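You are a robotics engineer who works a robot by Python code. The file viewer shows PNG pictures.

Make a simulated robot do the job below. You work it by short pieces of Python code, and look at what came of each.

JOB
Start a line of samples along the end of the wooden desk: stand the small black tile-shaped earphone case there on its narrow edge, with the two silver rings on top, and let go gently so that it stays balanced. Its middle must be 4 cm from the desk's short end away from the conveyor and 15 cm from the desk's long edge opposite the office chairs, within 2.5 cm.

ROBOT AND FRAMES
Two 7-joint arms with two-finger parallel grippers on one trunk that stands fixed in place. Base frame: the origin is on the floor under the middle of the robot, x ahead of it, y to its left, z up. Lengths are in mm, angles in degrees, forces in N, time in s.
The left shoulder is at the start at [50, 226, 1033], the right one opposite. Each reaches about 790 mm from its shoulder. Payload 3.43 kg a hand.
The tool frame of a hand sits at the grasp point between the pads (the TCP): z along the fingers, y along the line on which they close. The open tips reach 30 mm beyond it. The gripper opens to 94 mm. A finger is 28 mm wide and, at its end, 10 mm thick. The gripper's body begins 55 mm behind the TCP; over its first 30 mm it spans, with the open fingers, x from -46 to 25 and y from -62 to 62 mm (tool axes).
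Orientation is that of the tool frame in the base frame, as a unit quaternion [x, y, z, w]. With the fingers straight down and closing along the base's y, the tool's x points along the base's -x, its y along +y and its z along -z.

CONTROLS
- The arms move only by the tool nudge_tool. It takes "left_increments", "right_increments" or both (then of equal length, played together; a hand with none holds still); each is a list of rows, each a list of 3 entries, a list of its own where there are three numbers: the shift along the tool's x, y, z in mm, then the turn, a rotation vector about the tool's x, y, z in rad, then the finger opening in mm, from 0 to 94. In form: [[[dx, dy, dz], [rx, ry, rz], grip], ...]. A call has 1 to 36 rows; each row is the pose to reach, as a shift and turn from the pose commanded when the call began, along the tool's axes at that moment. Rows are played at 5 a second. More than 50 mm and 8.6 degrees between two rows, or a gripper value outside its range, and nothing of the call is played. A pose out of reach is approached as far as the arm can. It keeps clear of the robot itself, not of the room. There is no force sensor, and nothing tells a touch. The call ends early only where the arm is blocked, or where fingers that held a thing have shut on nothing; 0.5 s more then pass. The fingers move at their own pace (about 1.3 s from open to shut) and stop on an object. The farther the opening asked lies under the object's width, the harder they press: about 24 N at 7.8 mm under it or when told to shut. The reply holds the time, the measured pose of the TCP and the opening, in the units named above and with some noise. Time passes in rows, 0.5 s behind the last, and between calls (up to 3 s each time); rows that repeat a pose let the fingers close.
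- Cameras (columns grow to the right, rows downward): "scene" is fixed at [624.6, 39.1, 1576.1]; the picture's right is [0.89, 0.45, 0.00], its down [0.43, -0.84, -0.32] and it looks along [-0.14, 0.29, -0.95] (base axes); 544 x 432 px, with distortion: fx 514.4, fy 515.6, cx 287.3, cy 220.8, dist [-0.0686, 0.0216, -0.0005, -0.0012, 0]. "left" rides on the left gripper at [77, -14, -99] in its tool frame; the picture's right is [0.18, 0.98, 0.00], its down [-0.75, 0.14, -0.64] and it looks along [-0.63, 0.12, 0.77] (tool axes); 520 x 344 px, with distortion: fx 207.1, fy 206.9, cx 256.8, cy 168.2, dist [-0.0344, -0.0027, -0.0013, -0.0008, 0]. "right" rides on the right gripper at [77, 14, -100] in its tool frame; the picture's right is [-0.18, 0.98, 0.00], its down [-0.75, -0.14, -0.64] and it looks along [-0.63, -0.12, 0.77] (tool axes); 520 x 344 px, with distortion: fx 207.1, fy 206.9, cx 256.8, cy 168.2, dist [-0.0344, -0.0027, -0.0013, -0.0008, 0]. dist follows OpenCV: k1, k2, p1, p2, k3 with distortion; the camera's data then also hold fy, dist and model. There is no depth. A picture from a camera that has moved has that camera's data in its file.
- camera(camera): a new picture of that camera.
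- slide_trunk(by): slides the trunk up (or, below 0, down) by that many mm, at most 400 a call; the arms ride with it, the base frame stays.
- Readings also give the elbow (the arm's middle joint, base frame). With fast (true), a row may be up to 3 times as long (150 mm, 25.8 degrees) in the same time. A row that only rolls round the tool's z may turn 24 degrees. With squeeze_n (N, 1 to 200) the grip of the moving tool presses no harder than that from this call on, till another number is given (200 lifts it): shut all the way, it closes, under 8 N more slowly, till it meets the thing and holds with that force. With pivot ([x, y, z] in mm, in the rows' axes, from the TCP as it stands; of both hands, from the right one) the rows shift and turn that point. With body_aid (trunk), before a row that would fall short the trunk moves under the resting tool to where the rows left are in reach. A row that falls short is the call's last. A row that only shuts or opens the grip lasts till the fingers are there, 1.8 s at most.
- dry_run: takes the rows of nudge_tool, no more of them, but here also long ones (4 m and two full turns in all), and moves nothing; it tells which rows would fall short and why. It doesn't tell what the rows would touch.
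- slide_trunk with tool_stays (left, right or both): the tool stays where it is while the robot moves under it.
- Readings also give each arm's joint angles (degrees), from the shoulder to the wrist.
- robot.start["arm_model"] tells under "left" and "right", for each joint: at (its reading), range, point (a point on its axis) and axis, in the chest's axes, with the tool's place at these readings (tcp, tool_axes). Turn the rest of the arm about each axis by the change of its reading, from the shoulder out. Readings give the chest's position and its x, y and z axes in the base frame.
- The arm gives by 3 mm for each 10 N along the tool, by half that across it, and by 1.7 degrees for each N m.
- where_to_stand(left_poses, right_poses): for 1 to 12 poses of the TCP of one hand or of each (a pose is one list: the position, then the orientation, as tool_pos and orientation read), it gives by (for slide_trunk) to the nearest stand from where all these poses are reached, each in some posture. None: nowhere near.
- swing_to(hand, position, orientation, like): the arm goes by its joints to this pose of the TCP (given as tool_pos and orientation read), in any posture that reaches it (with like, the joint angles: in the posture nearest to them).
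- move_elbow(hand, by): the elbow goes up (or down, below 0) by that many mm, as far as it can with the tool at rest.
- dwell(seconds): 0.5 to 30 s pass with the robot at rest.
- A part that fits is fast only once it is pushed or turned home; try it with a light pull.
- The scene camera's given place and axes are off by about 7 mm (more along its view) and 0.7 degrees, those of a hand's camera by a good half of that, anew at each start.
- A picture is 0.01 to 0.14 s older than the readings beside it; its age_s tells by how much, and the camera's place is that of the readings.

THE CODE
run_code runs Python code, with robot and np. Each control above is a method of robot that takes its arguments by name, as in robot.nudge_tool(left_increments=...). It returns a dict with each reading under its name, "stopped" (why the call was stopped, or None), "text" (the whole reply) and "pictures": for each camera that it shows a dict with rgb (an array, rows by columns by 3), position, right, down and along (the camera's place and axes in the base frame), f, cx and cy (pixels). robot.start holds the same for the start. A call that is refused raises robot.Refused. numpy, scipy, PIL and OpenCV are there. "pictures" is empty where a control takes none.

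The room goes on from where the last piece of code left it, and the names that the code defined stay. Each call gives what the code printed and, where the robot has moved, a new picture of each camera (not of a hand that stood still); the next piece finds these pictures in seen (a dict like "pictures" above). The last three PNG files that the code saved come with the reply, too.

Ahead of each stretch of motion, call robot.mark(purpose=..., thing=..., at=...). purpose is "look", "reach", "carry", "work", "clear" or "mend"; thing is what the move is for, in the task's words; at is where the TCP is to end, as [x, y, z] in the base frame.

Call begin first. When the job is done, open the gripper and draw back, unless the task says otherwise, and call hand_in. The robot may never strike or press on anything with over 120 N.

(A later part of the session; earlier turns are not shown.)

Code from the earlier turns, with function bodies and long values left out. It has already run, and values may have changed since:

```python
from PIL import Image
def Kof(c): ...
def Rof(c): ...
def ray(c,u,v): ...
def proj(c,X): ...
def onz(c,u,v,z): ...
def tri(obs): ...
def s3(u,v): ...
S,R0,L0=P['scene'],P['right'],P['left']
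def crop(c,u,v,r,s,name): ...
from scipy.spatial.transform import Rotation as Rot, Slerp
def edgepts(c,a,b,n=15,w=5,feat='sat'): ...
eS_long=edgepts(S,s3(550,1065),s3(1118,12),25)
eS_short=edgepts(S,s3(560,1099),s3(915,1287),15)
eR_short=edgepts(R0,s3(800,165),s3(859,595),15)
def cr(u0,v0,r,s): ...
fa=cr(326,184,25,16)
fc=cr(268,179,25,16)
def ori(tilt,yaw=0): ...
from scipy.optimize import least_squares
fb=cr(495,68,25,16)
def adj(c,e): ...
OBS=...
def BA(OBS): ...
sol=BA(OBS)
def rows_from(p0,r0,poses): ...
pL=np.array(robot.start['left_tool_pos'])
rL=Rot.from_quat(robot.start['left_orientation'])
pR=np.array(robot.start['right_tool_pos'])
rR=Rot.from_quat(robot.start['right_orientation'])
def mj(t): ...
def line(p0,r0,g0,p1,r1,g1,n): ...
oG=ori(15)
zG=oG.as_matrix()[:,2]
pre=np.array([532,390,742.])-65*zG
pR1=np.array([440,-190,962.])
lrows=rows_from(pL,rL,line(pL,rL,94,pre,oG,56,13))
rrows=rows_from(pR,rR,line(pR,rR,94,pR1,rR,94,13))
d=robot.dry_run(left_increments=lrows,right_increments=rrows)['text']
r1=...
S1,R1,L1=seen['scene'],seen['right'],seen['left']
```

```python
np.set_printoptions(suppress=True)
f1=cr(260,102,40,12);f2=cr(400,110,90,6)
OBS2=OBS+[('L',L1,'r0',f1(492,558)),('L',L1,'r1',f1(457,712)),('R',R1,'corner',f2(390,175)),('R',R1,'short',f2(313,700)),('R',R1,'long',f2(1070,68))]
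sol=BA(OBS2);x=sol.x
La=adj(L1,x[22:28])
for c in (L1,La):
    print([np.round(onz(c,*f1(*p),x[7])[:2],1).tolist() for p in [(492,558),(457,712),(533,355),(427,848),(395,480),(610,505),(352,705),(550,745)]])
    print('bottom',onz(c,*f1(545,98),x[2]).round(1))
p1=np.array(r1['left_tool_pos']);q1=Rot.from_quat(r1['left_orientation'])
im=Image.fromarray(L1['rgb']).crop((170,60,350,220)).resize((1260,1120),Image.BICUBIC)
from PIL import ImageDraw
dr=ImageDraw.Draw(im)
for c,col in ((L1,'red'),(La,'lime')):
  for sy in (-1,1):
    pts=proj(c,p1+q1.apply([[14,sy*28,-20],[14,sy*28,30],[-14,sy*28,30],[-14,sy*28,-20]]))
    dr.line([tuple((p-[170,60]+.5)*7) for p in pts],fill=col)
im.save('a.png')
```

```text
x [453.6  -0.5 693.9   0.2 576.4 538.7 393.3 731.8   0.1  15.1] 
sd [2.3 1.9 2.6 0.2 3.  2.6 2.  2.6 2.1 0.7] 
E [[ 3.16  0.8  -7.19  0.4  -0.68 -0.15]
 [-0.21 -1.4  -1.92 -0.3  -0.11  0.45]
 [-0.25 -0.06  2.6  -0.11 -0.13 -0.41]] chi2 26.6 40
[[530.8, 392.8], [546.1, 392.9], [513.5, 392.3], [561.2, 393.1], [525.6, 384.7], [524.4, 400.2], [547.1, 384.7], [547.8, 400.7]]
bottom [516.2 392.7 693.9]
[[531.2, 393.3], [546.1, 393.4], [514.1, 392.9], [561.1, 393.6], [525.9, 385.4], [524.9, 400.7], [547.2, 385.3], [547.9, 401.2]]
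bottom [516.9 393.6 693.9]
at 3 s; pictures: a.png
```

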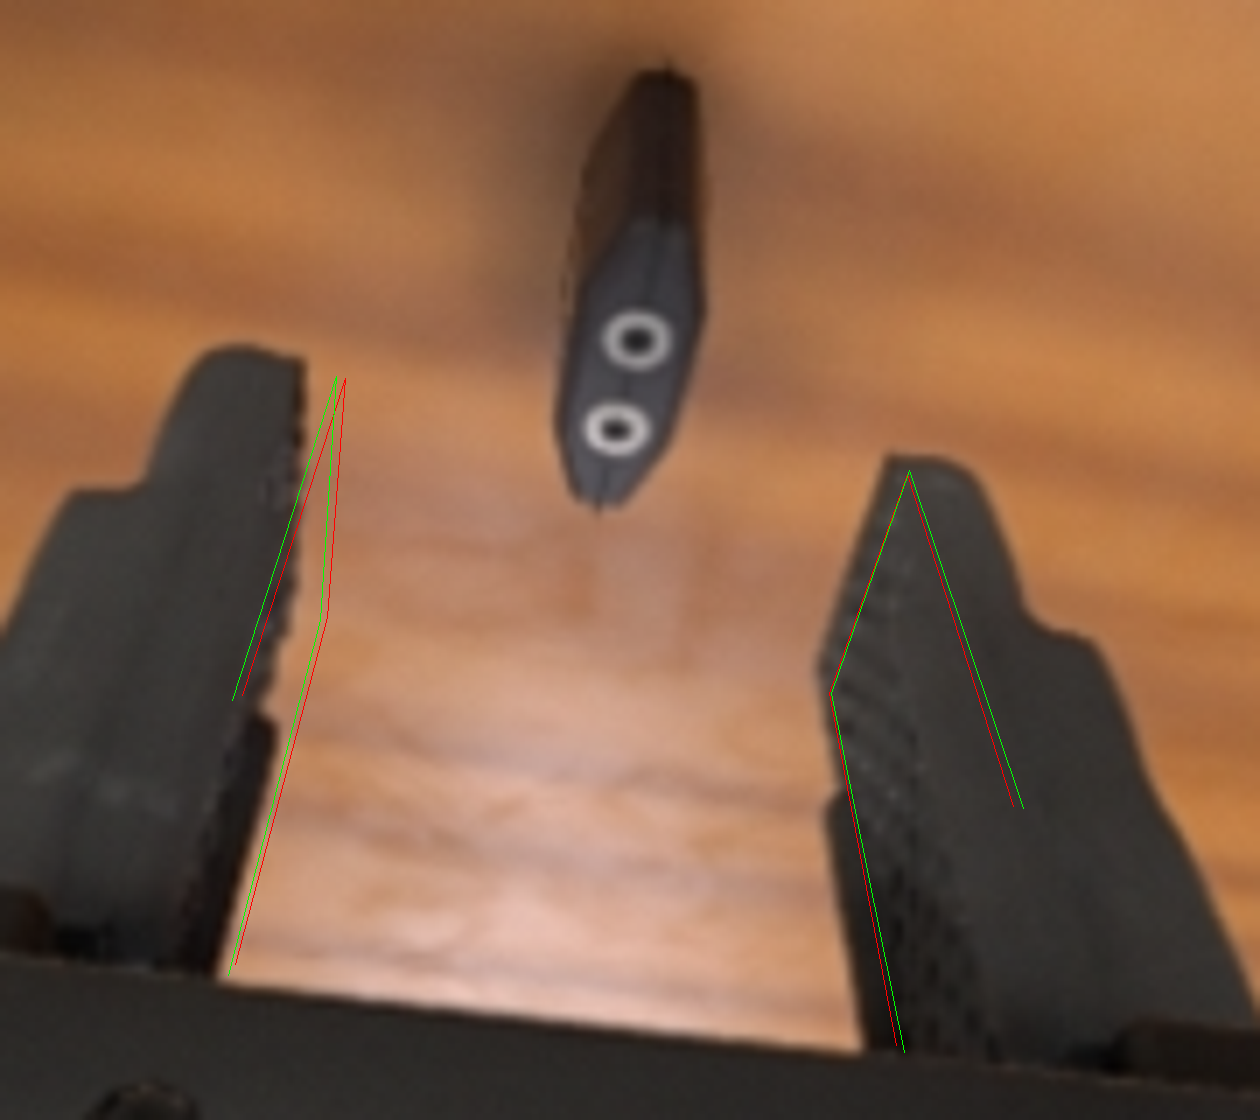

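```python
f7=lambda u,v:(170+(u+.5)/7-.5,60+(v+.5)/7-.5)
TIPS=[('L',L1,p1,q1,55.9,-1,1,f7(305,360)),('L',L1,p1,q1,55.9,1,1,f7(888,455)),('L',L1,p1,q1,55.9,1,-1,f7(815,668)),
      ('L',L0,pL,rL,94,-1,1,s3(553,320)),('L',L0,pL,rL,94,1,1,s3(970,388)),('L',L0,pL,rL,94,1,-1,s3(930,474)),('L',L0,pL,rL,94,-1,-1,s3(558,422)),
      ('R',R0,pR,rR,94,-1,1,s3(570,407)),('R',R0,pR,rR,94,1,1,s3(958,342)),('R',R0,pR,rR,94,-1,-1,s3(606,490)),('R',R0,pR,rR,94,1,-1,s3(957,440))]
def BA2(OBS,TIPS):
    def res(x):
        cx,cy,dz,yaw,W,ox,oy,oz,oyaw,sep=x[:10];E={'S':x[10:16],'R':x[16:22],'L':x[22:28]};ta,tb,tg,hl=x[28:32]
        ex=np.array([np.cos(np.radians(yaw)),np.sin(np.radians(yaw)),0]);ey=np.array([-ex[1],ex[0],0]);C=np.array([cx,cy,dz])
        a=np.array([np.cos(np.radians(oyaw)),np.sin(np.radians(oyaw)),0]);O=np.array([ox,oy,oz])
        pts={'corner':C,'r0':O-a*sep/2,'r1':O+a*sep/2,'t0':O-a*hl,'t1':O+a*hl,'b0':np.r_[(O-a*hl)[:2],dz]};ln={'long':(C,ey),'short':(C,ex),'far':(C+W*ex,ey)}
        r=[]
        for k,c,kind,p in OBS:
            cc=adj(c,E[k])
            if kind in pts: r+=list((proj(cc,pts[kind])[0]-p)/(1. if kind[0] in 'tb' else .5))
            else:
                o,d=ray(cc,*p);n=np.cross(ln[kind][0]-o,ln[kind][1]);n/=np.linalg.norm(n);r.append(n@d*c['f']/.6)
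        for k,c,p,q,g,sy,sx,uv in TIPS:
            r+=list((proj(adj(c,E[k]),p+q.apply([sx*ta,sy*(g/2+tg),tb]))[0]-uv)/.7)
        r+=[(ta-14)/1,(tb-30)/1,tg/.7]
        r+=list(E['S']/[4,4,7,.45,.45,.45])+list(E['R']/[2.3,2.3,3.5,.27,.27,.27])+list(E['L']/[2.3,2.3,3.5,.27,.27,.27])
        return np.array(r)
    s=least_squares(res,np.r_[450,0,705,0,560,525,388,745,0,15,np.zeros(18),14,30,0,23])
    sd=np.sqrt(np.diag(np.linalg.inv(s.jac.T@s.jac)))
    print('x',s.x[:10].round(1),'\nsd',sd[:10].round(1),'\nE',s.x[10:28].reshape(3,6).round(2),s.x[28:].round(1),'chi2',round(2*s.cost,1),len(s.fun)-32)
    return s
OBS3=OBS2+[('L',L1,'t0',f1(533,355)),('L',L1,'t1',f1(427,848)),('L',L1,'b0',f1(545,98))]
sol=BA2(OBS3,TIPS);x=sol.x;print(sol.fun.round(1))
```

```text
x [451.6  -0.  694.   -0.  579.2 539.1 396.  731.3   0.1  15. ] 
sd [1.2 0.7 1.9 0.1 2.1 1.5 0.4 1.8 1.1 0.6] 
E [[  3.09   0.16 -11.79   0.32  -0.72  -0.41]
 [ -0.46  -3.23  -5.76  -0.14   0.05   0.24]
 [  2.62   0.94   2.24  -0.2    0.01  -0.63]] [13.5 30.1  0.5 23.4] chi2 88.6 67
[-2.1  0.6 -0.8  0.3 -1.1 -0.8  0.4  0.2  0.1 -0.   1.1 -0.5  1.1  0.
 -0.2  0.1 -0.5 -0.4 -0.2 -0.2 -0.1  0.   0.2  0.2  0.5  0.6  0.5  0.7
  0.7  0.8  1.  -1.  -0.1 -0.5  0.3 -1.1 -0.3 -0.   0.6  1.1 -0.2 -0.2
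 -0.2 -0.2 -0.2 -0.4 -0.1  0.  -0.  -0.4 -0.   1.3 -0.3  0.4 -0.3 -1.1
 -0.3  2.9 -0.8  2.4 -0.4  2.9  1.2 -2.5 -0.4 -2.8  0.4 -0.7  0.9 -1.3
 -1.2 -0.2  0.3  0.1 -0.3  0.2  0.5 -0.6 -0.5  0.1  0.7  0.8  0.  -1.7
  0.7 -1.6 -0.9 -0.2 -1.4 -1.6 -0.5  0.2  0.9  1.1  0.4  0.6 -0.7  0.
 -2.3]
at 3 s; pictures: none, as the robot has not moved
```

```python
def camtool(c,p,q): return q.inv().apply(np.array(c['position'])-p).round(1), q.inv().apply(Rof(c)).round(3).tolist()
print(camtool(L0,pL,rL));print(camtool(L1,p1,q1));print(camtool(R0,pR,rR));print(camtool(R1,np.array(r1['right_tool_pos']),Rot.from_quat(r1['right_orientation'])))
for i in range(4):
    c=robot.camera(camera='left');cc=c['pictures']['left']
    print(c.get('left_tool_pos'),c.get('left_orientation'),cc['position'],cc['along'],camtool(cc,p1,q1)[0])
print(c['text'])
```

```text
(array([  76.3,  -14.5, -101.2]), [[0.184, 0.983, 0.001], [-0.754, 0.142, -0.642], [-0.631, 0.117, 0.767]])
(array([ 78.3, -14.2, -99.4]), [[0.183, 0.983, -0.0], [-0.754, 0.141, -0.642], [-0.631, 0.118, 0.767]])
(array([  76. ,   16.2, -100.6]), [[-0.184, 0.983, 0.0], [-0.753, -0.141, -0.642], [-0.631, -0.118, 0.766]])
(array([  76.2,   16.1, -100. ]), [[-0.184, 0.983, 0.001], [-0.754, -0.14, -0.642], [-0.631, -0.119, 0.767]])
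None None [413.8 376.  881. ] [ 0.8077  0.1149 -0.5782] [ 78.3 -14.2 -99.4]
None None [413.8 376.  881. ] [ 0.8077  0.1149 -0.5782] [ 78.3 -14.2 -99.4]
None None [413.8 376.  881. ] [ 0.8077  0.1149 -0.5782] [ 78.3 -14.2 -99.4]
None None [413.8 376.  881. ] [ 0.8077  0.1149 -0.5782] [ 78.3 -14.2 -99.4]
taken
at 3 s; pictures: none, as the robot has not moved
```

```python
G=np.array([534.5,396,735.])
robot.mark(purpose='reach',thing='small black earphone case',at=G.tolist())
r2=robot.nudge_tool(left_increments=rows_from(pre,oG,line(pre,oG,56,G,oG,34,7)));print(r2['text'])
L2=robot.camera(camera='left')['pictures']['left'];crop(L2,255,150,70,7,'a.png')
```

```text
clock: 4.9
left_tool_pos: [534.2, 396.2, 733.3]
left_orientation: [0.002, 0.991, -0.001, 0.131]
left_opening: 33.9
left_joint angles: [55.3, 57.8, -60.3, 80.9, 67.6, -72.3, 19.7]
left_elbow: [201.2, 470.8, 942.4]
right_tool_pos: [440.8, -189.1, 962.3]
right_orientation: [0.001, 1.0, 0.0, 0.0]
right_opening: 94.1
right_joint angles: [102.8, 44.1, -84.6, 101.0, -78.0, 102.2, -121.3]
right_elbow: [278.8, -421.4, 1084.2]
left joints allow a turn about the tool's z of: [190.0, -230.0]
trunk travel left (down, up): [-61.0, 206.0]
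chest position: [0.6, -0.1, 1033.3]
chest axes: [[1.0, 0.0, 0.0], [0.0, 1.0, 0.0], [0.0, 0.0, 1.0]]
at 5 s; pictures: scene, left, a.png
```

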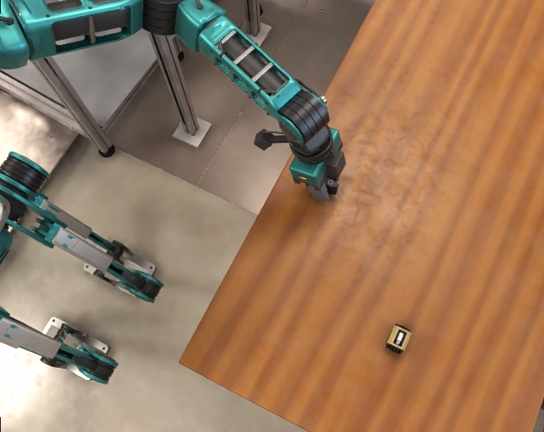

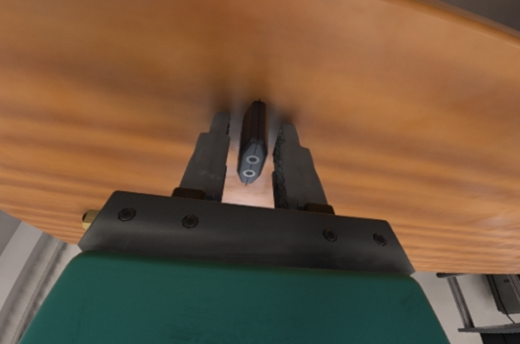

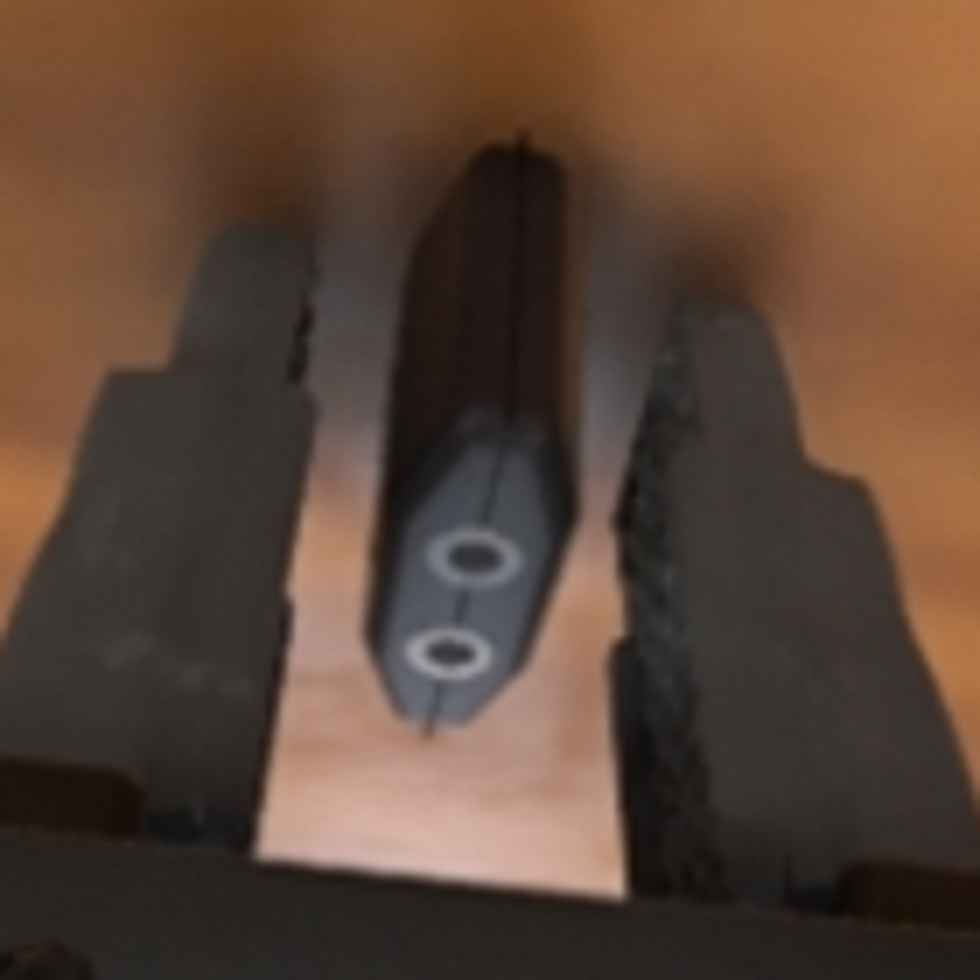

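```python
f3=cr(255,150,70,7)
OBS4=OBS3+[('L',L2,'r0',f3(473,557)),('L',L2,'r1',f3(450,653)),('L',L2,'b0',f3(522,146)),('L',L2,'t0',f3(510,418)),('L',L2,'t1',f3(432,724))]
sol=BA2(OBS4,TIPS);x=sol.x
print(camtool(L2,np.array(r2['left_tool_pos']),Rot.from_quat(r2['left_orientation']))[0])
r3=robot.nudge_tool(left_increments=[[[0,0,0],[0,0,0],0]],squeeze_n=10);print(r3['text'])
L3=robot.camera(camera='left')['pictures']['left'];crop(L3,255,150,70,7,'a.png');print(L2['position'],L3['position'],L3['along'],L3['right'])
```

```text
x [450.7   1.  698.2   0.  576.6 537.4 395.8 734.5  -0.2  14.8] 
sd [1.2 0.6 1.6 0.1 2.  1.4 0.3 1.4 0.7 0.5] 
E [[  2.56  -0.46 -11.76   0.26  -0.67  -0.37]
 [ -1.24  -3.11  -6.18  -0.18  -0.23   0.15]
 [  2.95   0.09   2.4    0.06   0.13  -0.56]] [13.5 30.3  0.5 22.8] chi2 118.9 77
[  77.7  -14.4 -100.8]
clock: 6.1
left_tool_pos: [534.1, 396.3, 733.1]
left_orientation: [0.002, 0.991, -0.001, 0.131]
left_opening: 20.7
left_joint angles: [55.3, 57.8, -60.3, 81.0, 67.6, -72.3, 19.7]
left_elbow: [201.2, 470.8, 942.4]
right_tool_pos: [440.8, -189.1, 962.2]
right_orientation: [0.001, 1.0, 0.0, 0.0]
right_opening: 94.1
right_joint angles: [102.8, 44.1, -84.6, 101.0, -78.0, 102.2, -121.3]
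right_elbow: [278.8, -421.4, 1084.2]
left joints allow a turn about the tool's z of: [190.0, -230.0]
trunk travel left (down, up): [-61.0, 206.0]
chest position: [0.6, -0.1, 1033.3]
chest axes: [[1.0, 0.0, 0.0], [0.0, 1.0, 0.0], [0.0, 0.0, 1.0]]
[432.9 382.3 810.5] [432.7 382.4 810.2] [ 0.809   0.1148 -0.5765] [-0.1732  0.9838 -0.0471]
at 6 s; pictures: scene, left, a.png
```

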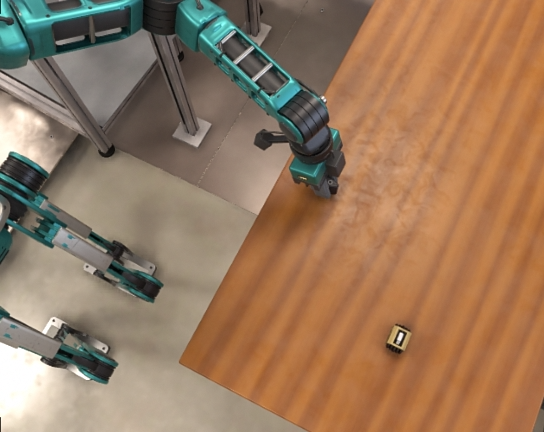

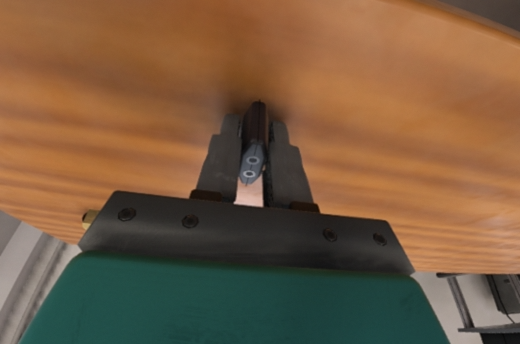

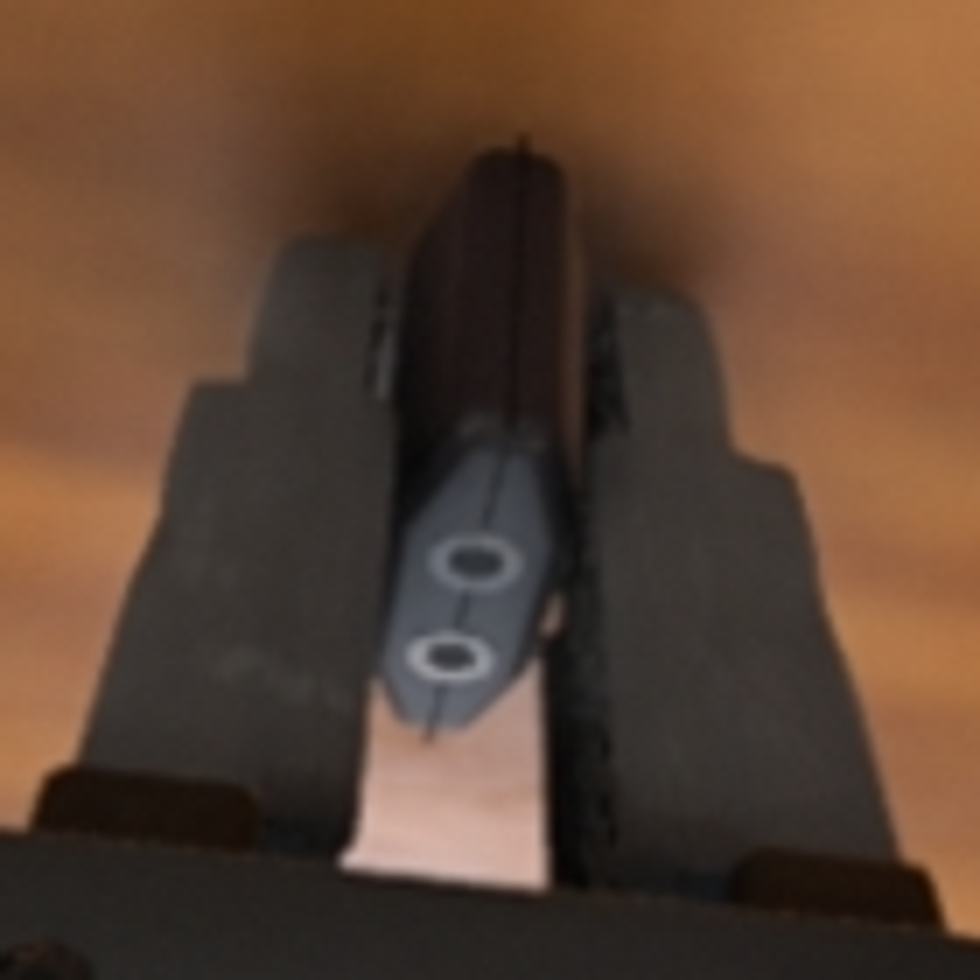

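```python
r4=robot.dwell(seconds=0.5);print(r4['text'])
L4=robot.camera(camera='left')['pictures']['left'];crop(L4,255,150,70,7,'a.png')
im=np.array(Image.open('a.png')).astype(float)/255;Image.fromarray((im**.5*255).astype('uint8')).save('a.png')
```

```text
clock: 6.6
left_tool_pos: [534.1, 396.3, 733.1]
left_orientation: [0.002, 0.991, -0.001, 0.131]
left_opening: 20.7
left_joint angles: [55.3, 57.8, -60.3, 81.0, 67.6, -72.3, 19.7]
left_elbow: [201.2, 470.8, 942.4]
right_tool_pos: [440.8, -189.1, 962.2]
right_orientation: [0.001, 1.0, 0.0, 0.0]
right_opening: 94.1
right_joint angles: [102.8, 44.1, -84.6, 101.0, -78.0, 102.2, -121.3]
right_elbow: [278.8, -421.4, 1084.2]
trunk travel left (down, up): [-61.0, 206.0]
chest position: [0.6, -0.1, 1033.3]
chest axes: [[1.0, 0.0, 0.0], [0.0, 1.0, 0.0], [0.0, 0.0, 1.0]]
at 7 s; pictures: scene, a.png
```

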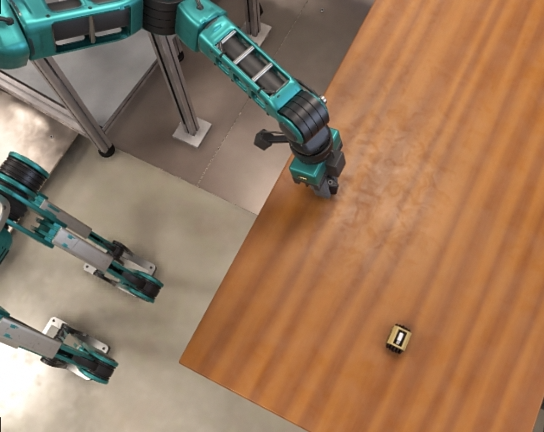

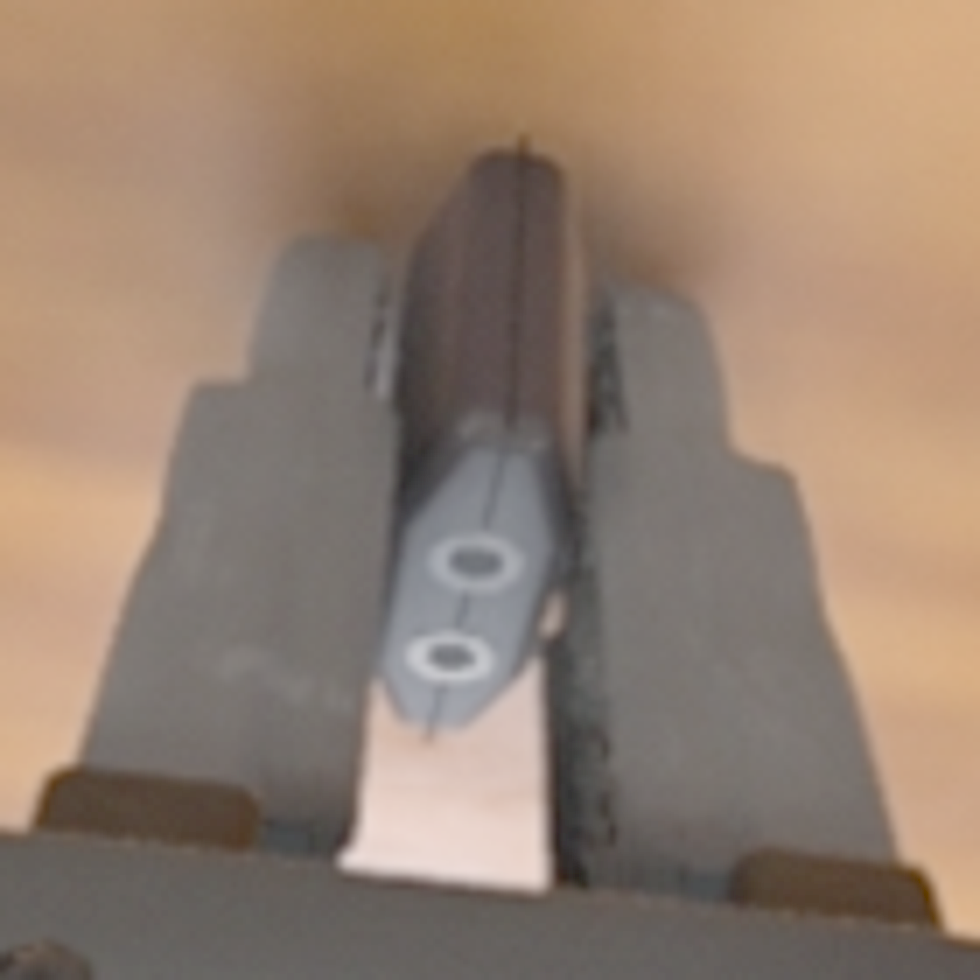

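```python
T=G+np.array([451+150-537.8,40.5-395.9,0]);print(T)
robot.mark(purpose='carry',thing='small black earphone case',at=T.round(1).tolist())
U=G+[2,-6,35]
poses=[(G+np.array([2*s**3,-6*s**3,35*s]),oG,0) for s in mj(np.arange(1,5)/4)]
r5=robot.nudge_tool(left_increments=rows_from(G,oG,poses));print(r5['text'])
L5=robot.camera(camera='left')['pictures']['left']
def gam(c,name):
    crop(c,255,150,70,7,name);im=np.array(Image.open(name)).astype(float)/255;Image.fromarray((im**.5*255).astype('uint8')).save(name)
gam(L5,'a.png')
```

```text
[597.7  40.6 735. ]
clock: 7.9
left_tool_pos: [536.9, 390.0, 769.8]
left_orientation: [0.002, 0.991, -0.001, 0.131]
left_opening: 17.9
left_joint angles: [58.6, 58.1, -58.9, 83.0, 68.4, -77.4, 20.6]
left_elbow: [206.3, 475.6, 951.8]
right_tool_pos: [440.8, -189.1, 962.3]
right_orientation: [0.001, 1.0, 0.0, 0.0]
right_opening: 94.1
right_joint angles: [102.8, 44.1, -84.6, 101.0, -78.0, 102.2, -121.3]
right_elbow: [278.8, -421.4, 1084.2]
left joints allow a turn about the tool's z of: [190.0, -230.0]
trunk travel left (down, up): [-61.0, 206.0]
chest position: [0.6, -0.1, 1033.3]
chest axes: [[1.0, 0.0, 0.0], [0.0, 1.0, 0.0], [0.0, 0.0, 1.0]]
at 8 s; pictures: scene, left, a.png
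```

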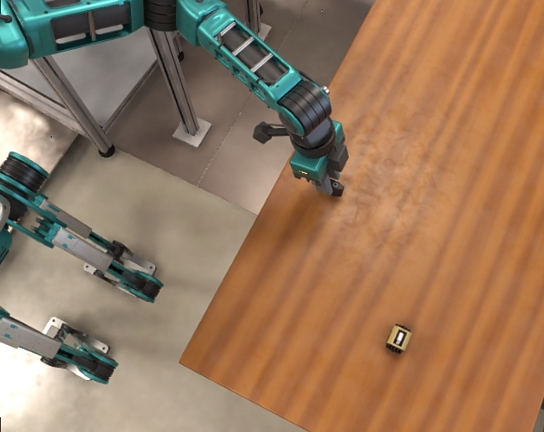

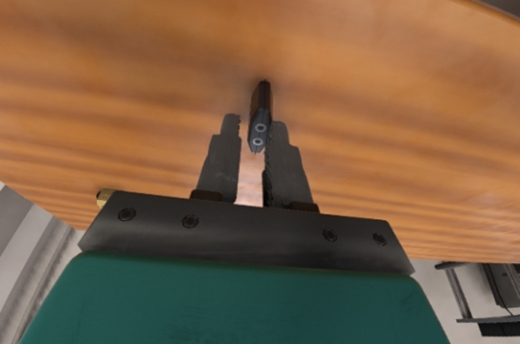

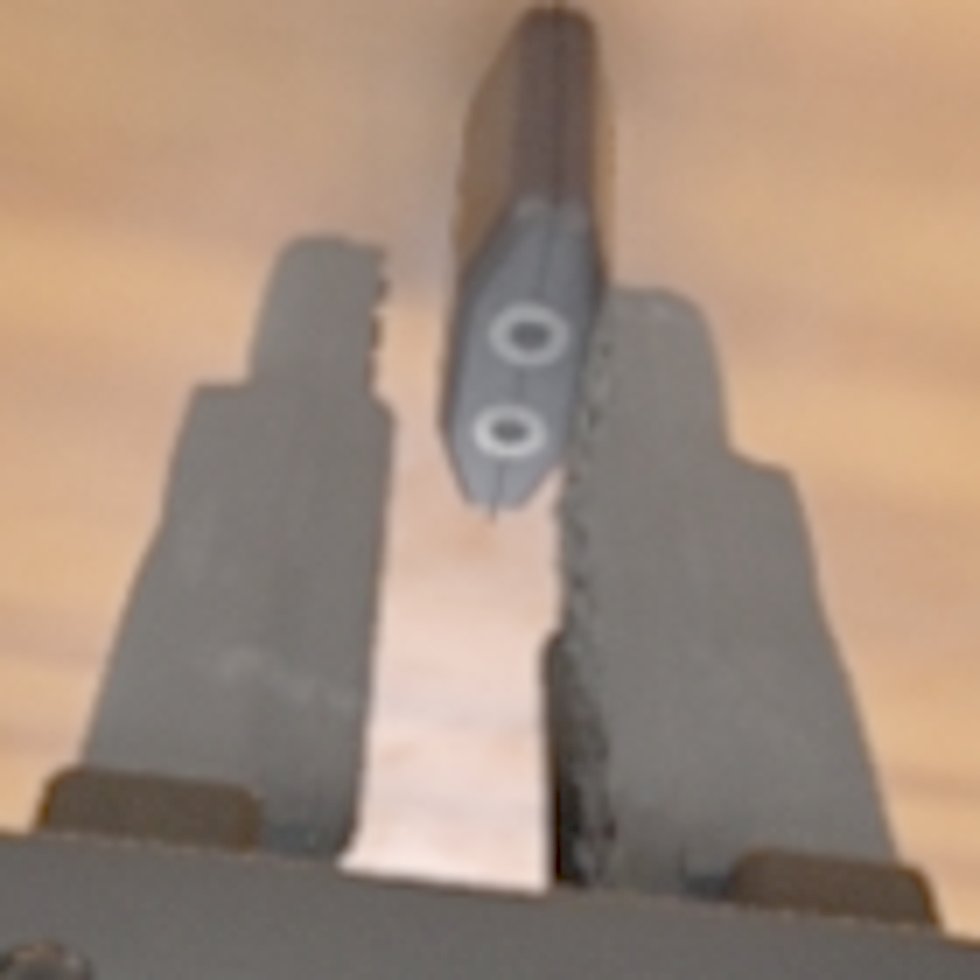

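```python
print(r5['stopped'],L5['age_s'],seen['left']['age_s'])
L6=robot.camera(camera='left')['pictures']['left'];gam(L6,'a.png');print(L6['age_s'],L6['position'],L5['position'])
OBS5=OBS4+[('L',L5,'r0',f3(529,334)),('L',L5,'r1',f3(508,431)),('L',L5,'b0',f3(557,8)),('L',L5,'t0',f3(552,203)),('L',L5,'t1',f3(494,507))]
sol=BA2(OBS5,TIPS);x=sol.x;print(sol.fun.round(1))
S6=robot.camera(camera='scene')['pictures']['scene'];crop(S6,320,180,35,14,'b.png')
gam(L2,'c.png')
```

```text
None 0.035 0.045
0.044 [435.4 376.8 845.1] [435.5 376.8 845.1]
x [455.6  -1.5 693.8  -0.5 584.5 547.3 396.6 729.5   0.6  15.5] 
sd [1.2 0.6 1.6 0.1 2.  1.3 0.3 1.4 0.6 0.4] 
E [[  3.91   0.33 -18.28   0.5   -1.04  -0.77]
 [  0.69  -4.32  -6.06   0.5    0.51  -0.07]
 [  3.11  -0.67   0.72   0.64   0.16  -0.65]] [13.6 29.3  0.5 24.8] chi2 793.1 87
[ -2.3   0.3  -1.2   1.6   0.2  -1.4   0.7   0.9   0.9   0.6   0.6  -1.4
   0.7  -0.8   0.2   1.7  -0.2  -0.1   0.1   0.1   0.1   0.3   0.4   0.3
   0.7   0.7   0.6   0.3   0.4   0.6   0.9  -1.6  -0.4  -0.5  -0.6  -2.6
  -0.6  -0.3   1.1   1.2   1.5   1.2  -2.2   9.2  -1.6   8.   -0.2  -0.8
  -0.5   0.1  -1.2   6.1  -0.8   4.5  -1.3   4.4  -1.3   2.8  -0.5   1.
  -1.5   3.3  -2.    4.   -0.3   2.1   3.3 -11.4   2.5 -10.5   2.7  -7.6
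   2.8  -5.8   0.1  -2.6  -0.4   3.2  -1.    2.4  -0.7   2.7   1.1  -2.1
  -0.7  -2.9   0.   -1.    1.2  -1.1  -1.6  -0.    0.6  -1.1  -0.    0.4
   1.1  -1.3  -0.4  -0.7   0.8   1.    0.1  -2.6   1.1  -2.3  -1.7   0.3
  -1.9  -1.7   1.8   1.9  -0.3   1.4  -0.3   0.2   2.4   0.6  -2.4]
at 9 s; pictures: a.png, b.png, c.png
```

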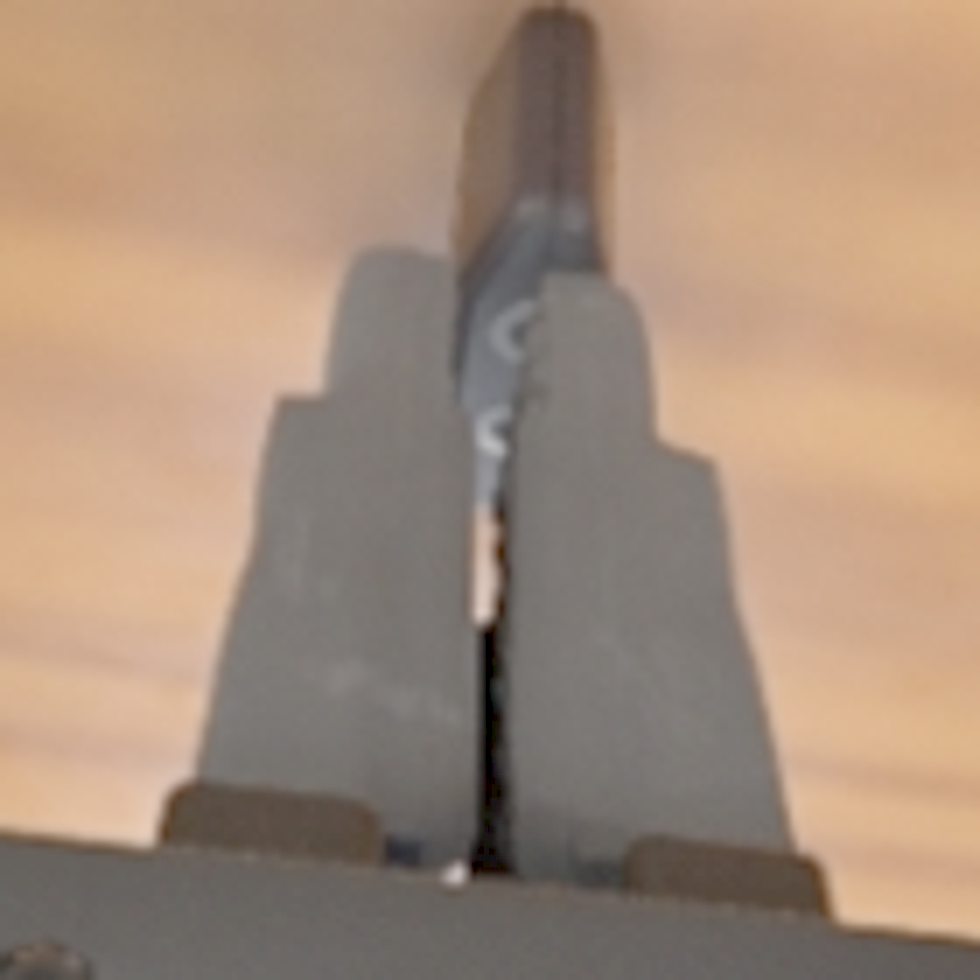

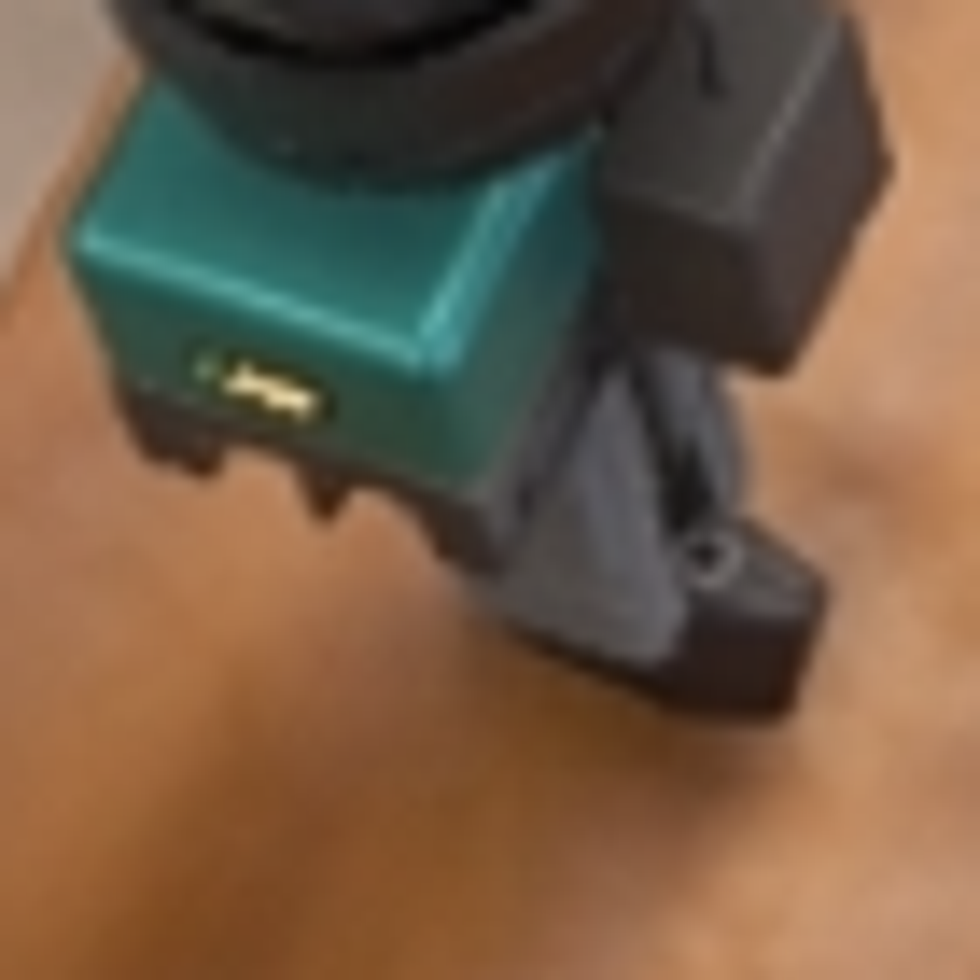

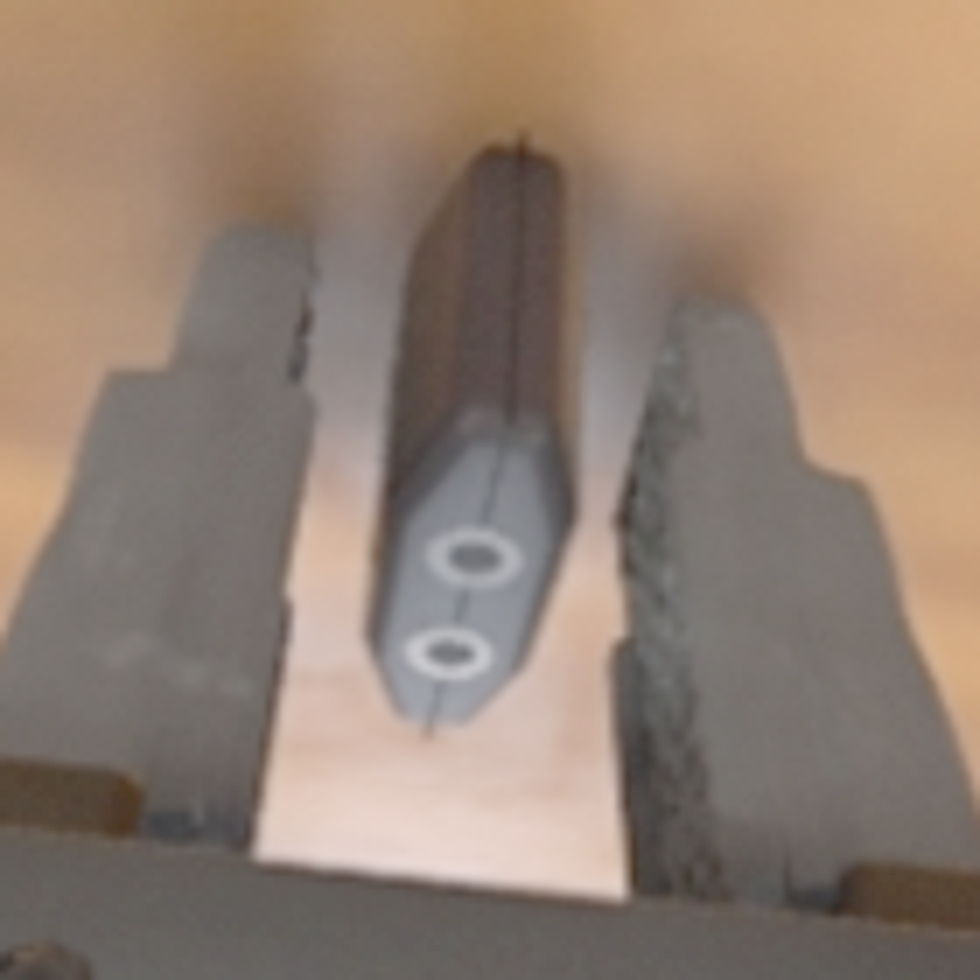

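```python
r6=robot.dwell(seconds=0.5);print(r6['text'][:200])
L7=robot.camera(camera='left')['pictures']['left'];gam(L7,'a.png')
def avg(cam,n=6): 
    cs=[robot.camera(camera=cam)['pictures'][cam] for _ in range(n)];d=dict(cs[-1]);d['rgb']=np.mean([c['rgb'] for c in cs],0).astype('uint8');return d
Ra=avg('right')
im=Image.fromarray(Ra['rgb']).crop((115,100,405,235)).resize((290*6,135*6),Image.BICUBIC);a=np.array(im)/255.;Image.fromarray((np.clip(a*2.2,0,1)**.8*255).astype('uint8')).save('b.png')
sol=BA2(OBS4,TIPS);x=sol.x;EL=x[22:28];ES=x[10:16];ER=x[16:22]
f6=cr(320,180,35,14)
print('before',[onz(adj(L2,EL),*f3(*p),x[7]).round(1) for p in [(473,557),(450,653),(510,418),(432,724)]],onz(adj(L2,EL),*f3(522,146),x[2]).round(1))
print('now',[onz(adj(L5,EL),*f3(*p),x[7]).round(1) for p in [(529,334),(508,431),(552,203),(494,507)]],onz(adj(L5,EL),*f3(557,8),x[2]).round(1))
print('scene far ring',onz(adj(S,ES),*fa(468,373),x[7]).round(1),onz(adj(S6,ES),*f6(708,555),x[7]).round(1))
```

```text
clock: 9.1
left_tool_pos: [536.8, 390.0, 769.9]
left_orientation: [0.002, 0.991, -0.001, 0.131]
left_opening: 0.0
left_joint angles: [58.6, 58.1, -58.9, 83.0, 68.4, -77.5, 20.6]
left_elbow: [206.3, 47
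x [450.7   1.  698.2   0.  576.6 537.4 395.8 734.5  -0.2  14.8] 
sd [1.2 0.6 1.6 0.1 2.  1.4 0.3 1.4 0.7 0.5] 
E [[  2.56  -0.46 -11.76   0.26  -0.67  -0.37]
 [ -1.24  -3.11  -6.18  -0.18  -0.23   0.15]
 [  2.95   0.09   2.4    0.06   0.13  -0.56]] [13.5 30.3  0.5 22.8] chi2 118.9 77
before [array([530.8, 395.8, 734.5]), array([545.6, 395.9, 734.5]), array([513.4, 396. , 734.5]), array([558.7, 395.9, 734.5])] [516.2 396.2 698.2]
now [array([540.1, 395.4, 734.5]), array([554.9, 395.8, 734.5]), array([523.4, 394.5, 734.5]), array([568.2, 396.4, 734.5])] [526.  394.8 698.2]
scene far ring [544.8 395.7 734.5] [555.3 395.9 734.5]
at 9 s; pictures: scene, left, a.png, b.png
```

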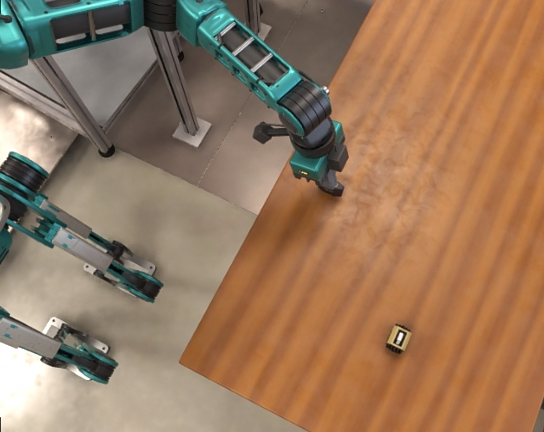

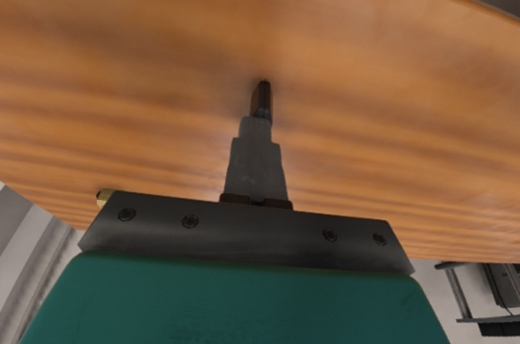

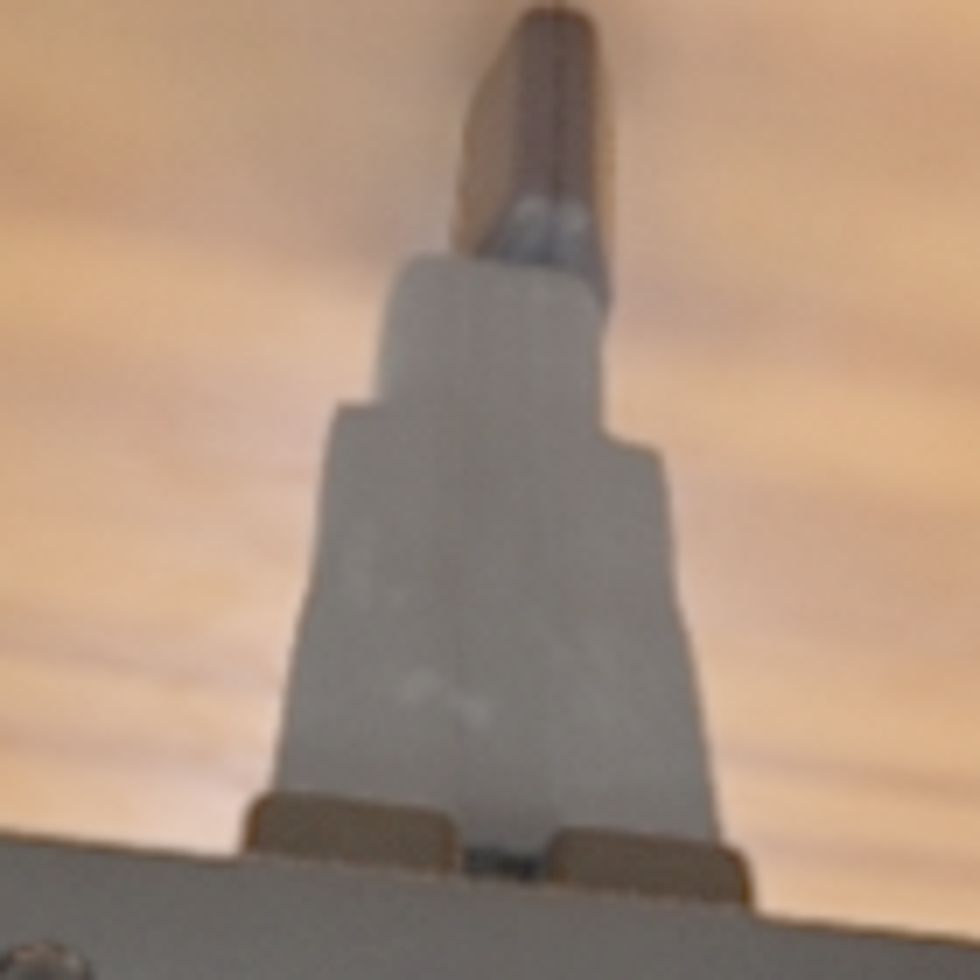

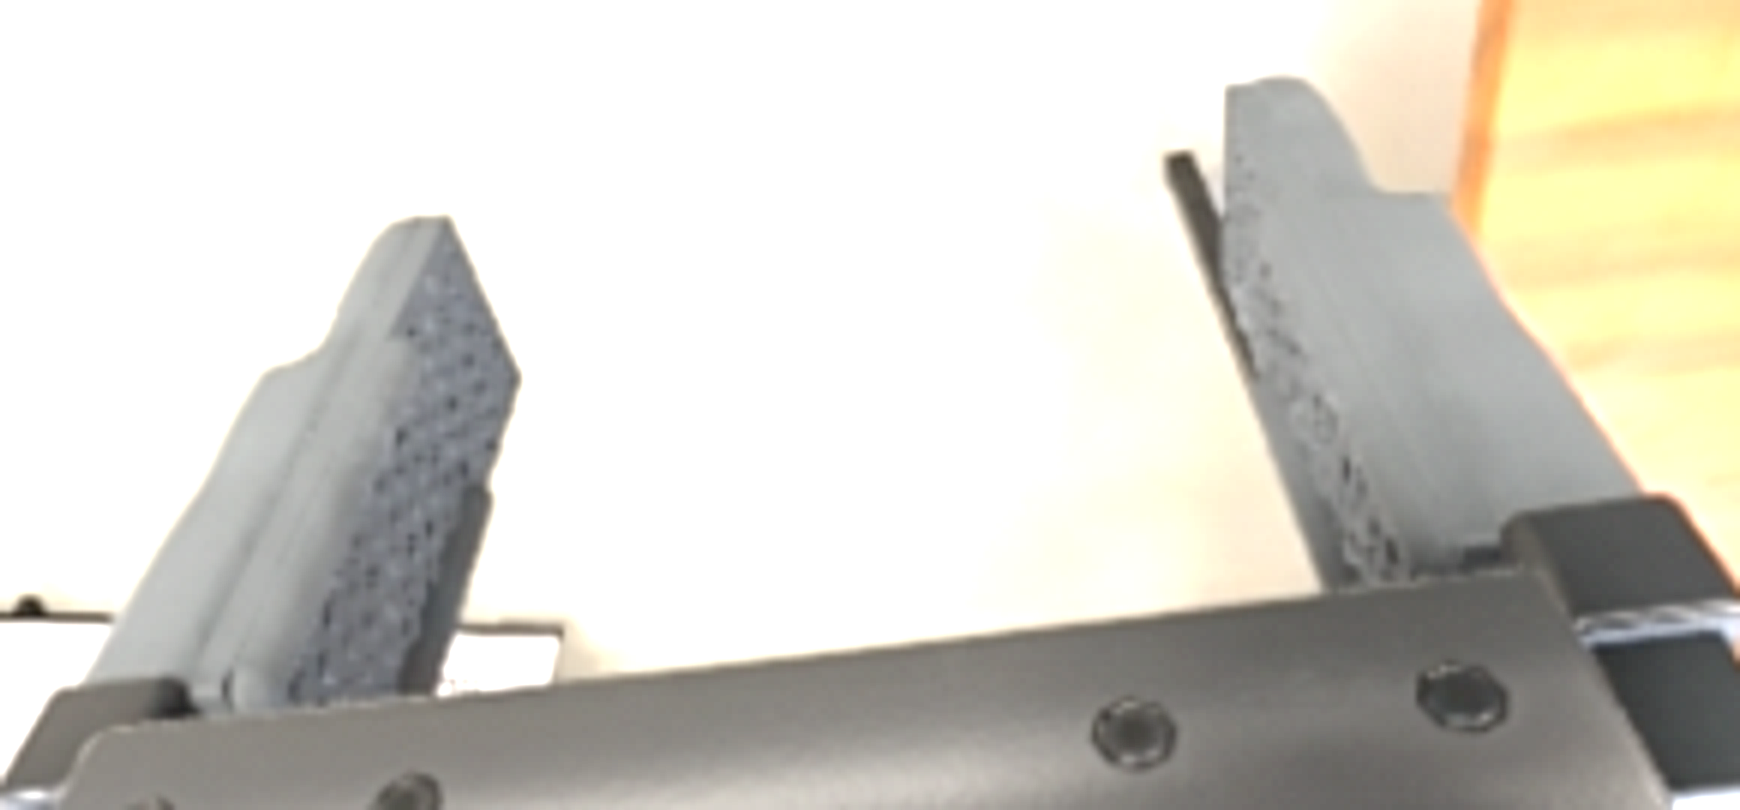

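```python
Rc_tool={'L':np.array(camtool(L1,p1,q1)[1]),'R':np.array(camtool(R0,pR,rR)[1])};off={'L':np.array([77,-14,-99.]),'R':np.array([77,14,-100.])}
def toolfromcam(k,c):
    q=Rot.from_matrix(Rof(c).T@Rc_tool[k]);return np.array(c['position'])-q.apply(off[k]),q
TIPS2=[(k,c,*toolfromcam(k,c),g,sy,sx,uv) for k,c,p,q,g,sy,sx,uv in TIPS]
sol=BA2([o for o in OBS4 if o[2][0] not in 'tb'],TIPS2) if False else BA2(OBS4,TIPS2);x=sol.x;EL=x[22:28];ES=x[10:16];ER=x[16:22]
def intool(c,uv,axis,val):
    p,q=toolfromcam('L',c);o,d=ray(adj(c,EL),*uv);o=q.inv().apply(o-p);d=q.inv().apply(d);return (o+d*(val-o[axis])/d[axis]).round(1)
print('tip',intool(L5,f3(385,245),0,14))
for xx in (14,11.5):print('near rib end',intool(L5,f3(378,398),0,xx),intool(L5,f3(393,415),0,xx))
for xx in (-14,-11.5,-9):print('far rib end',intool(L5,f3(558,630),0,xx))
for c,r in ((L1,r1),(L2,r2),(L4,r4),(L5,r5)):print(toolfromcam('L',c)[0].round(1),r['left_tool_pos'])
print('now',[onz(adj(L5,EL),*f3(*p),x[7]).round(1) for p in [(529,334),(508,431),(552,203),(494,507)]])
```

```text
x [451.7   2.3 699.2   0.1 574.2 537.5 395.5 735.3  -0.   14.8] 
sd [1.2 0.6 1.6 0.1 2.  1.3 0.3 1.4 0.7 0.5] 
E [[ 2.91 -0.29 -8.84  0.23 -0.67 -0.29]
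 [ 1.15 -2.38 -5.35 -0.19 -0.19  0.25]
 [ 2.4   0.63  2.45  0.07  0.04 -0.46]] [13.2 30.3  0.2 22.7] chi2 68.2 77
tip [ 14.  -11.2  29.6]
near rib end [ 14.  -10.1   2.4] [14.  -8.8  0.2]
near rib end [ 11.5 -10.    6.5] [11.5 -8.7  4.2]
far rib end [-14.   10.5  10.5]
far rib end [-11.5   9.9   7.4]
far rib end [-9.   9.3  4.4]
[513.8 389.6 805.2] [515.1, 389.8, 805.1]
[533.  395.9 734.9] [534.2, 396.2, 733.3]
[532.9 396.  734.7] [534.1, 396.3, 733.1]
[535.7 390.6 769.6] [536.9, 390.0, 769.8]
now [array([540.2, 395.1, 735.3]), array([555. , 395.5, 735.3]), array([523.5, 394.1, 735.3]), array([568.3, 396.1, 735.3])]
at 9 s; pictures: none, as the robot has not moved
```

```python
G2=np.array([542.5,395.2,747.5]);oG2=ori(15,2)
robot.mark(purpose='mend',thing='small black earphone case',at=G2.tolist())
poses=[(U,oG,38)]+line(U,oG,38,G2,oG2,38,4)
r7=robot.nudge_tool(left_increments=rows_from(U,oG,poses));print(r7['text'][:200])
L8=robot.camera(camera='left')['pictures']['left'];gam(L8,'a.png');print(toolfromcam('L',L8)[0])
```

```text
clock: 11.1
left_tool_pos: [542.8, 393.8, 746.4]
left_orientation: [-0.018, 0.991, 0.003, 0.131]
left_opening: 38.0
left_joint angles: [56.8, 56.5, -59.3, 79.9, 66.9, -74.8, 21.4]
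left_elbow: [208.1, 
[540.57685198 395.2545152  746.9633172 ]
at 11 s; pictures: scene, left, a.png
```

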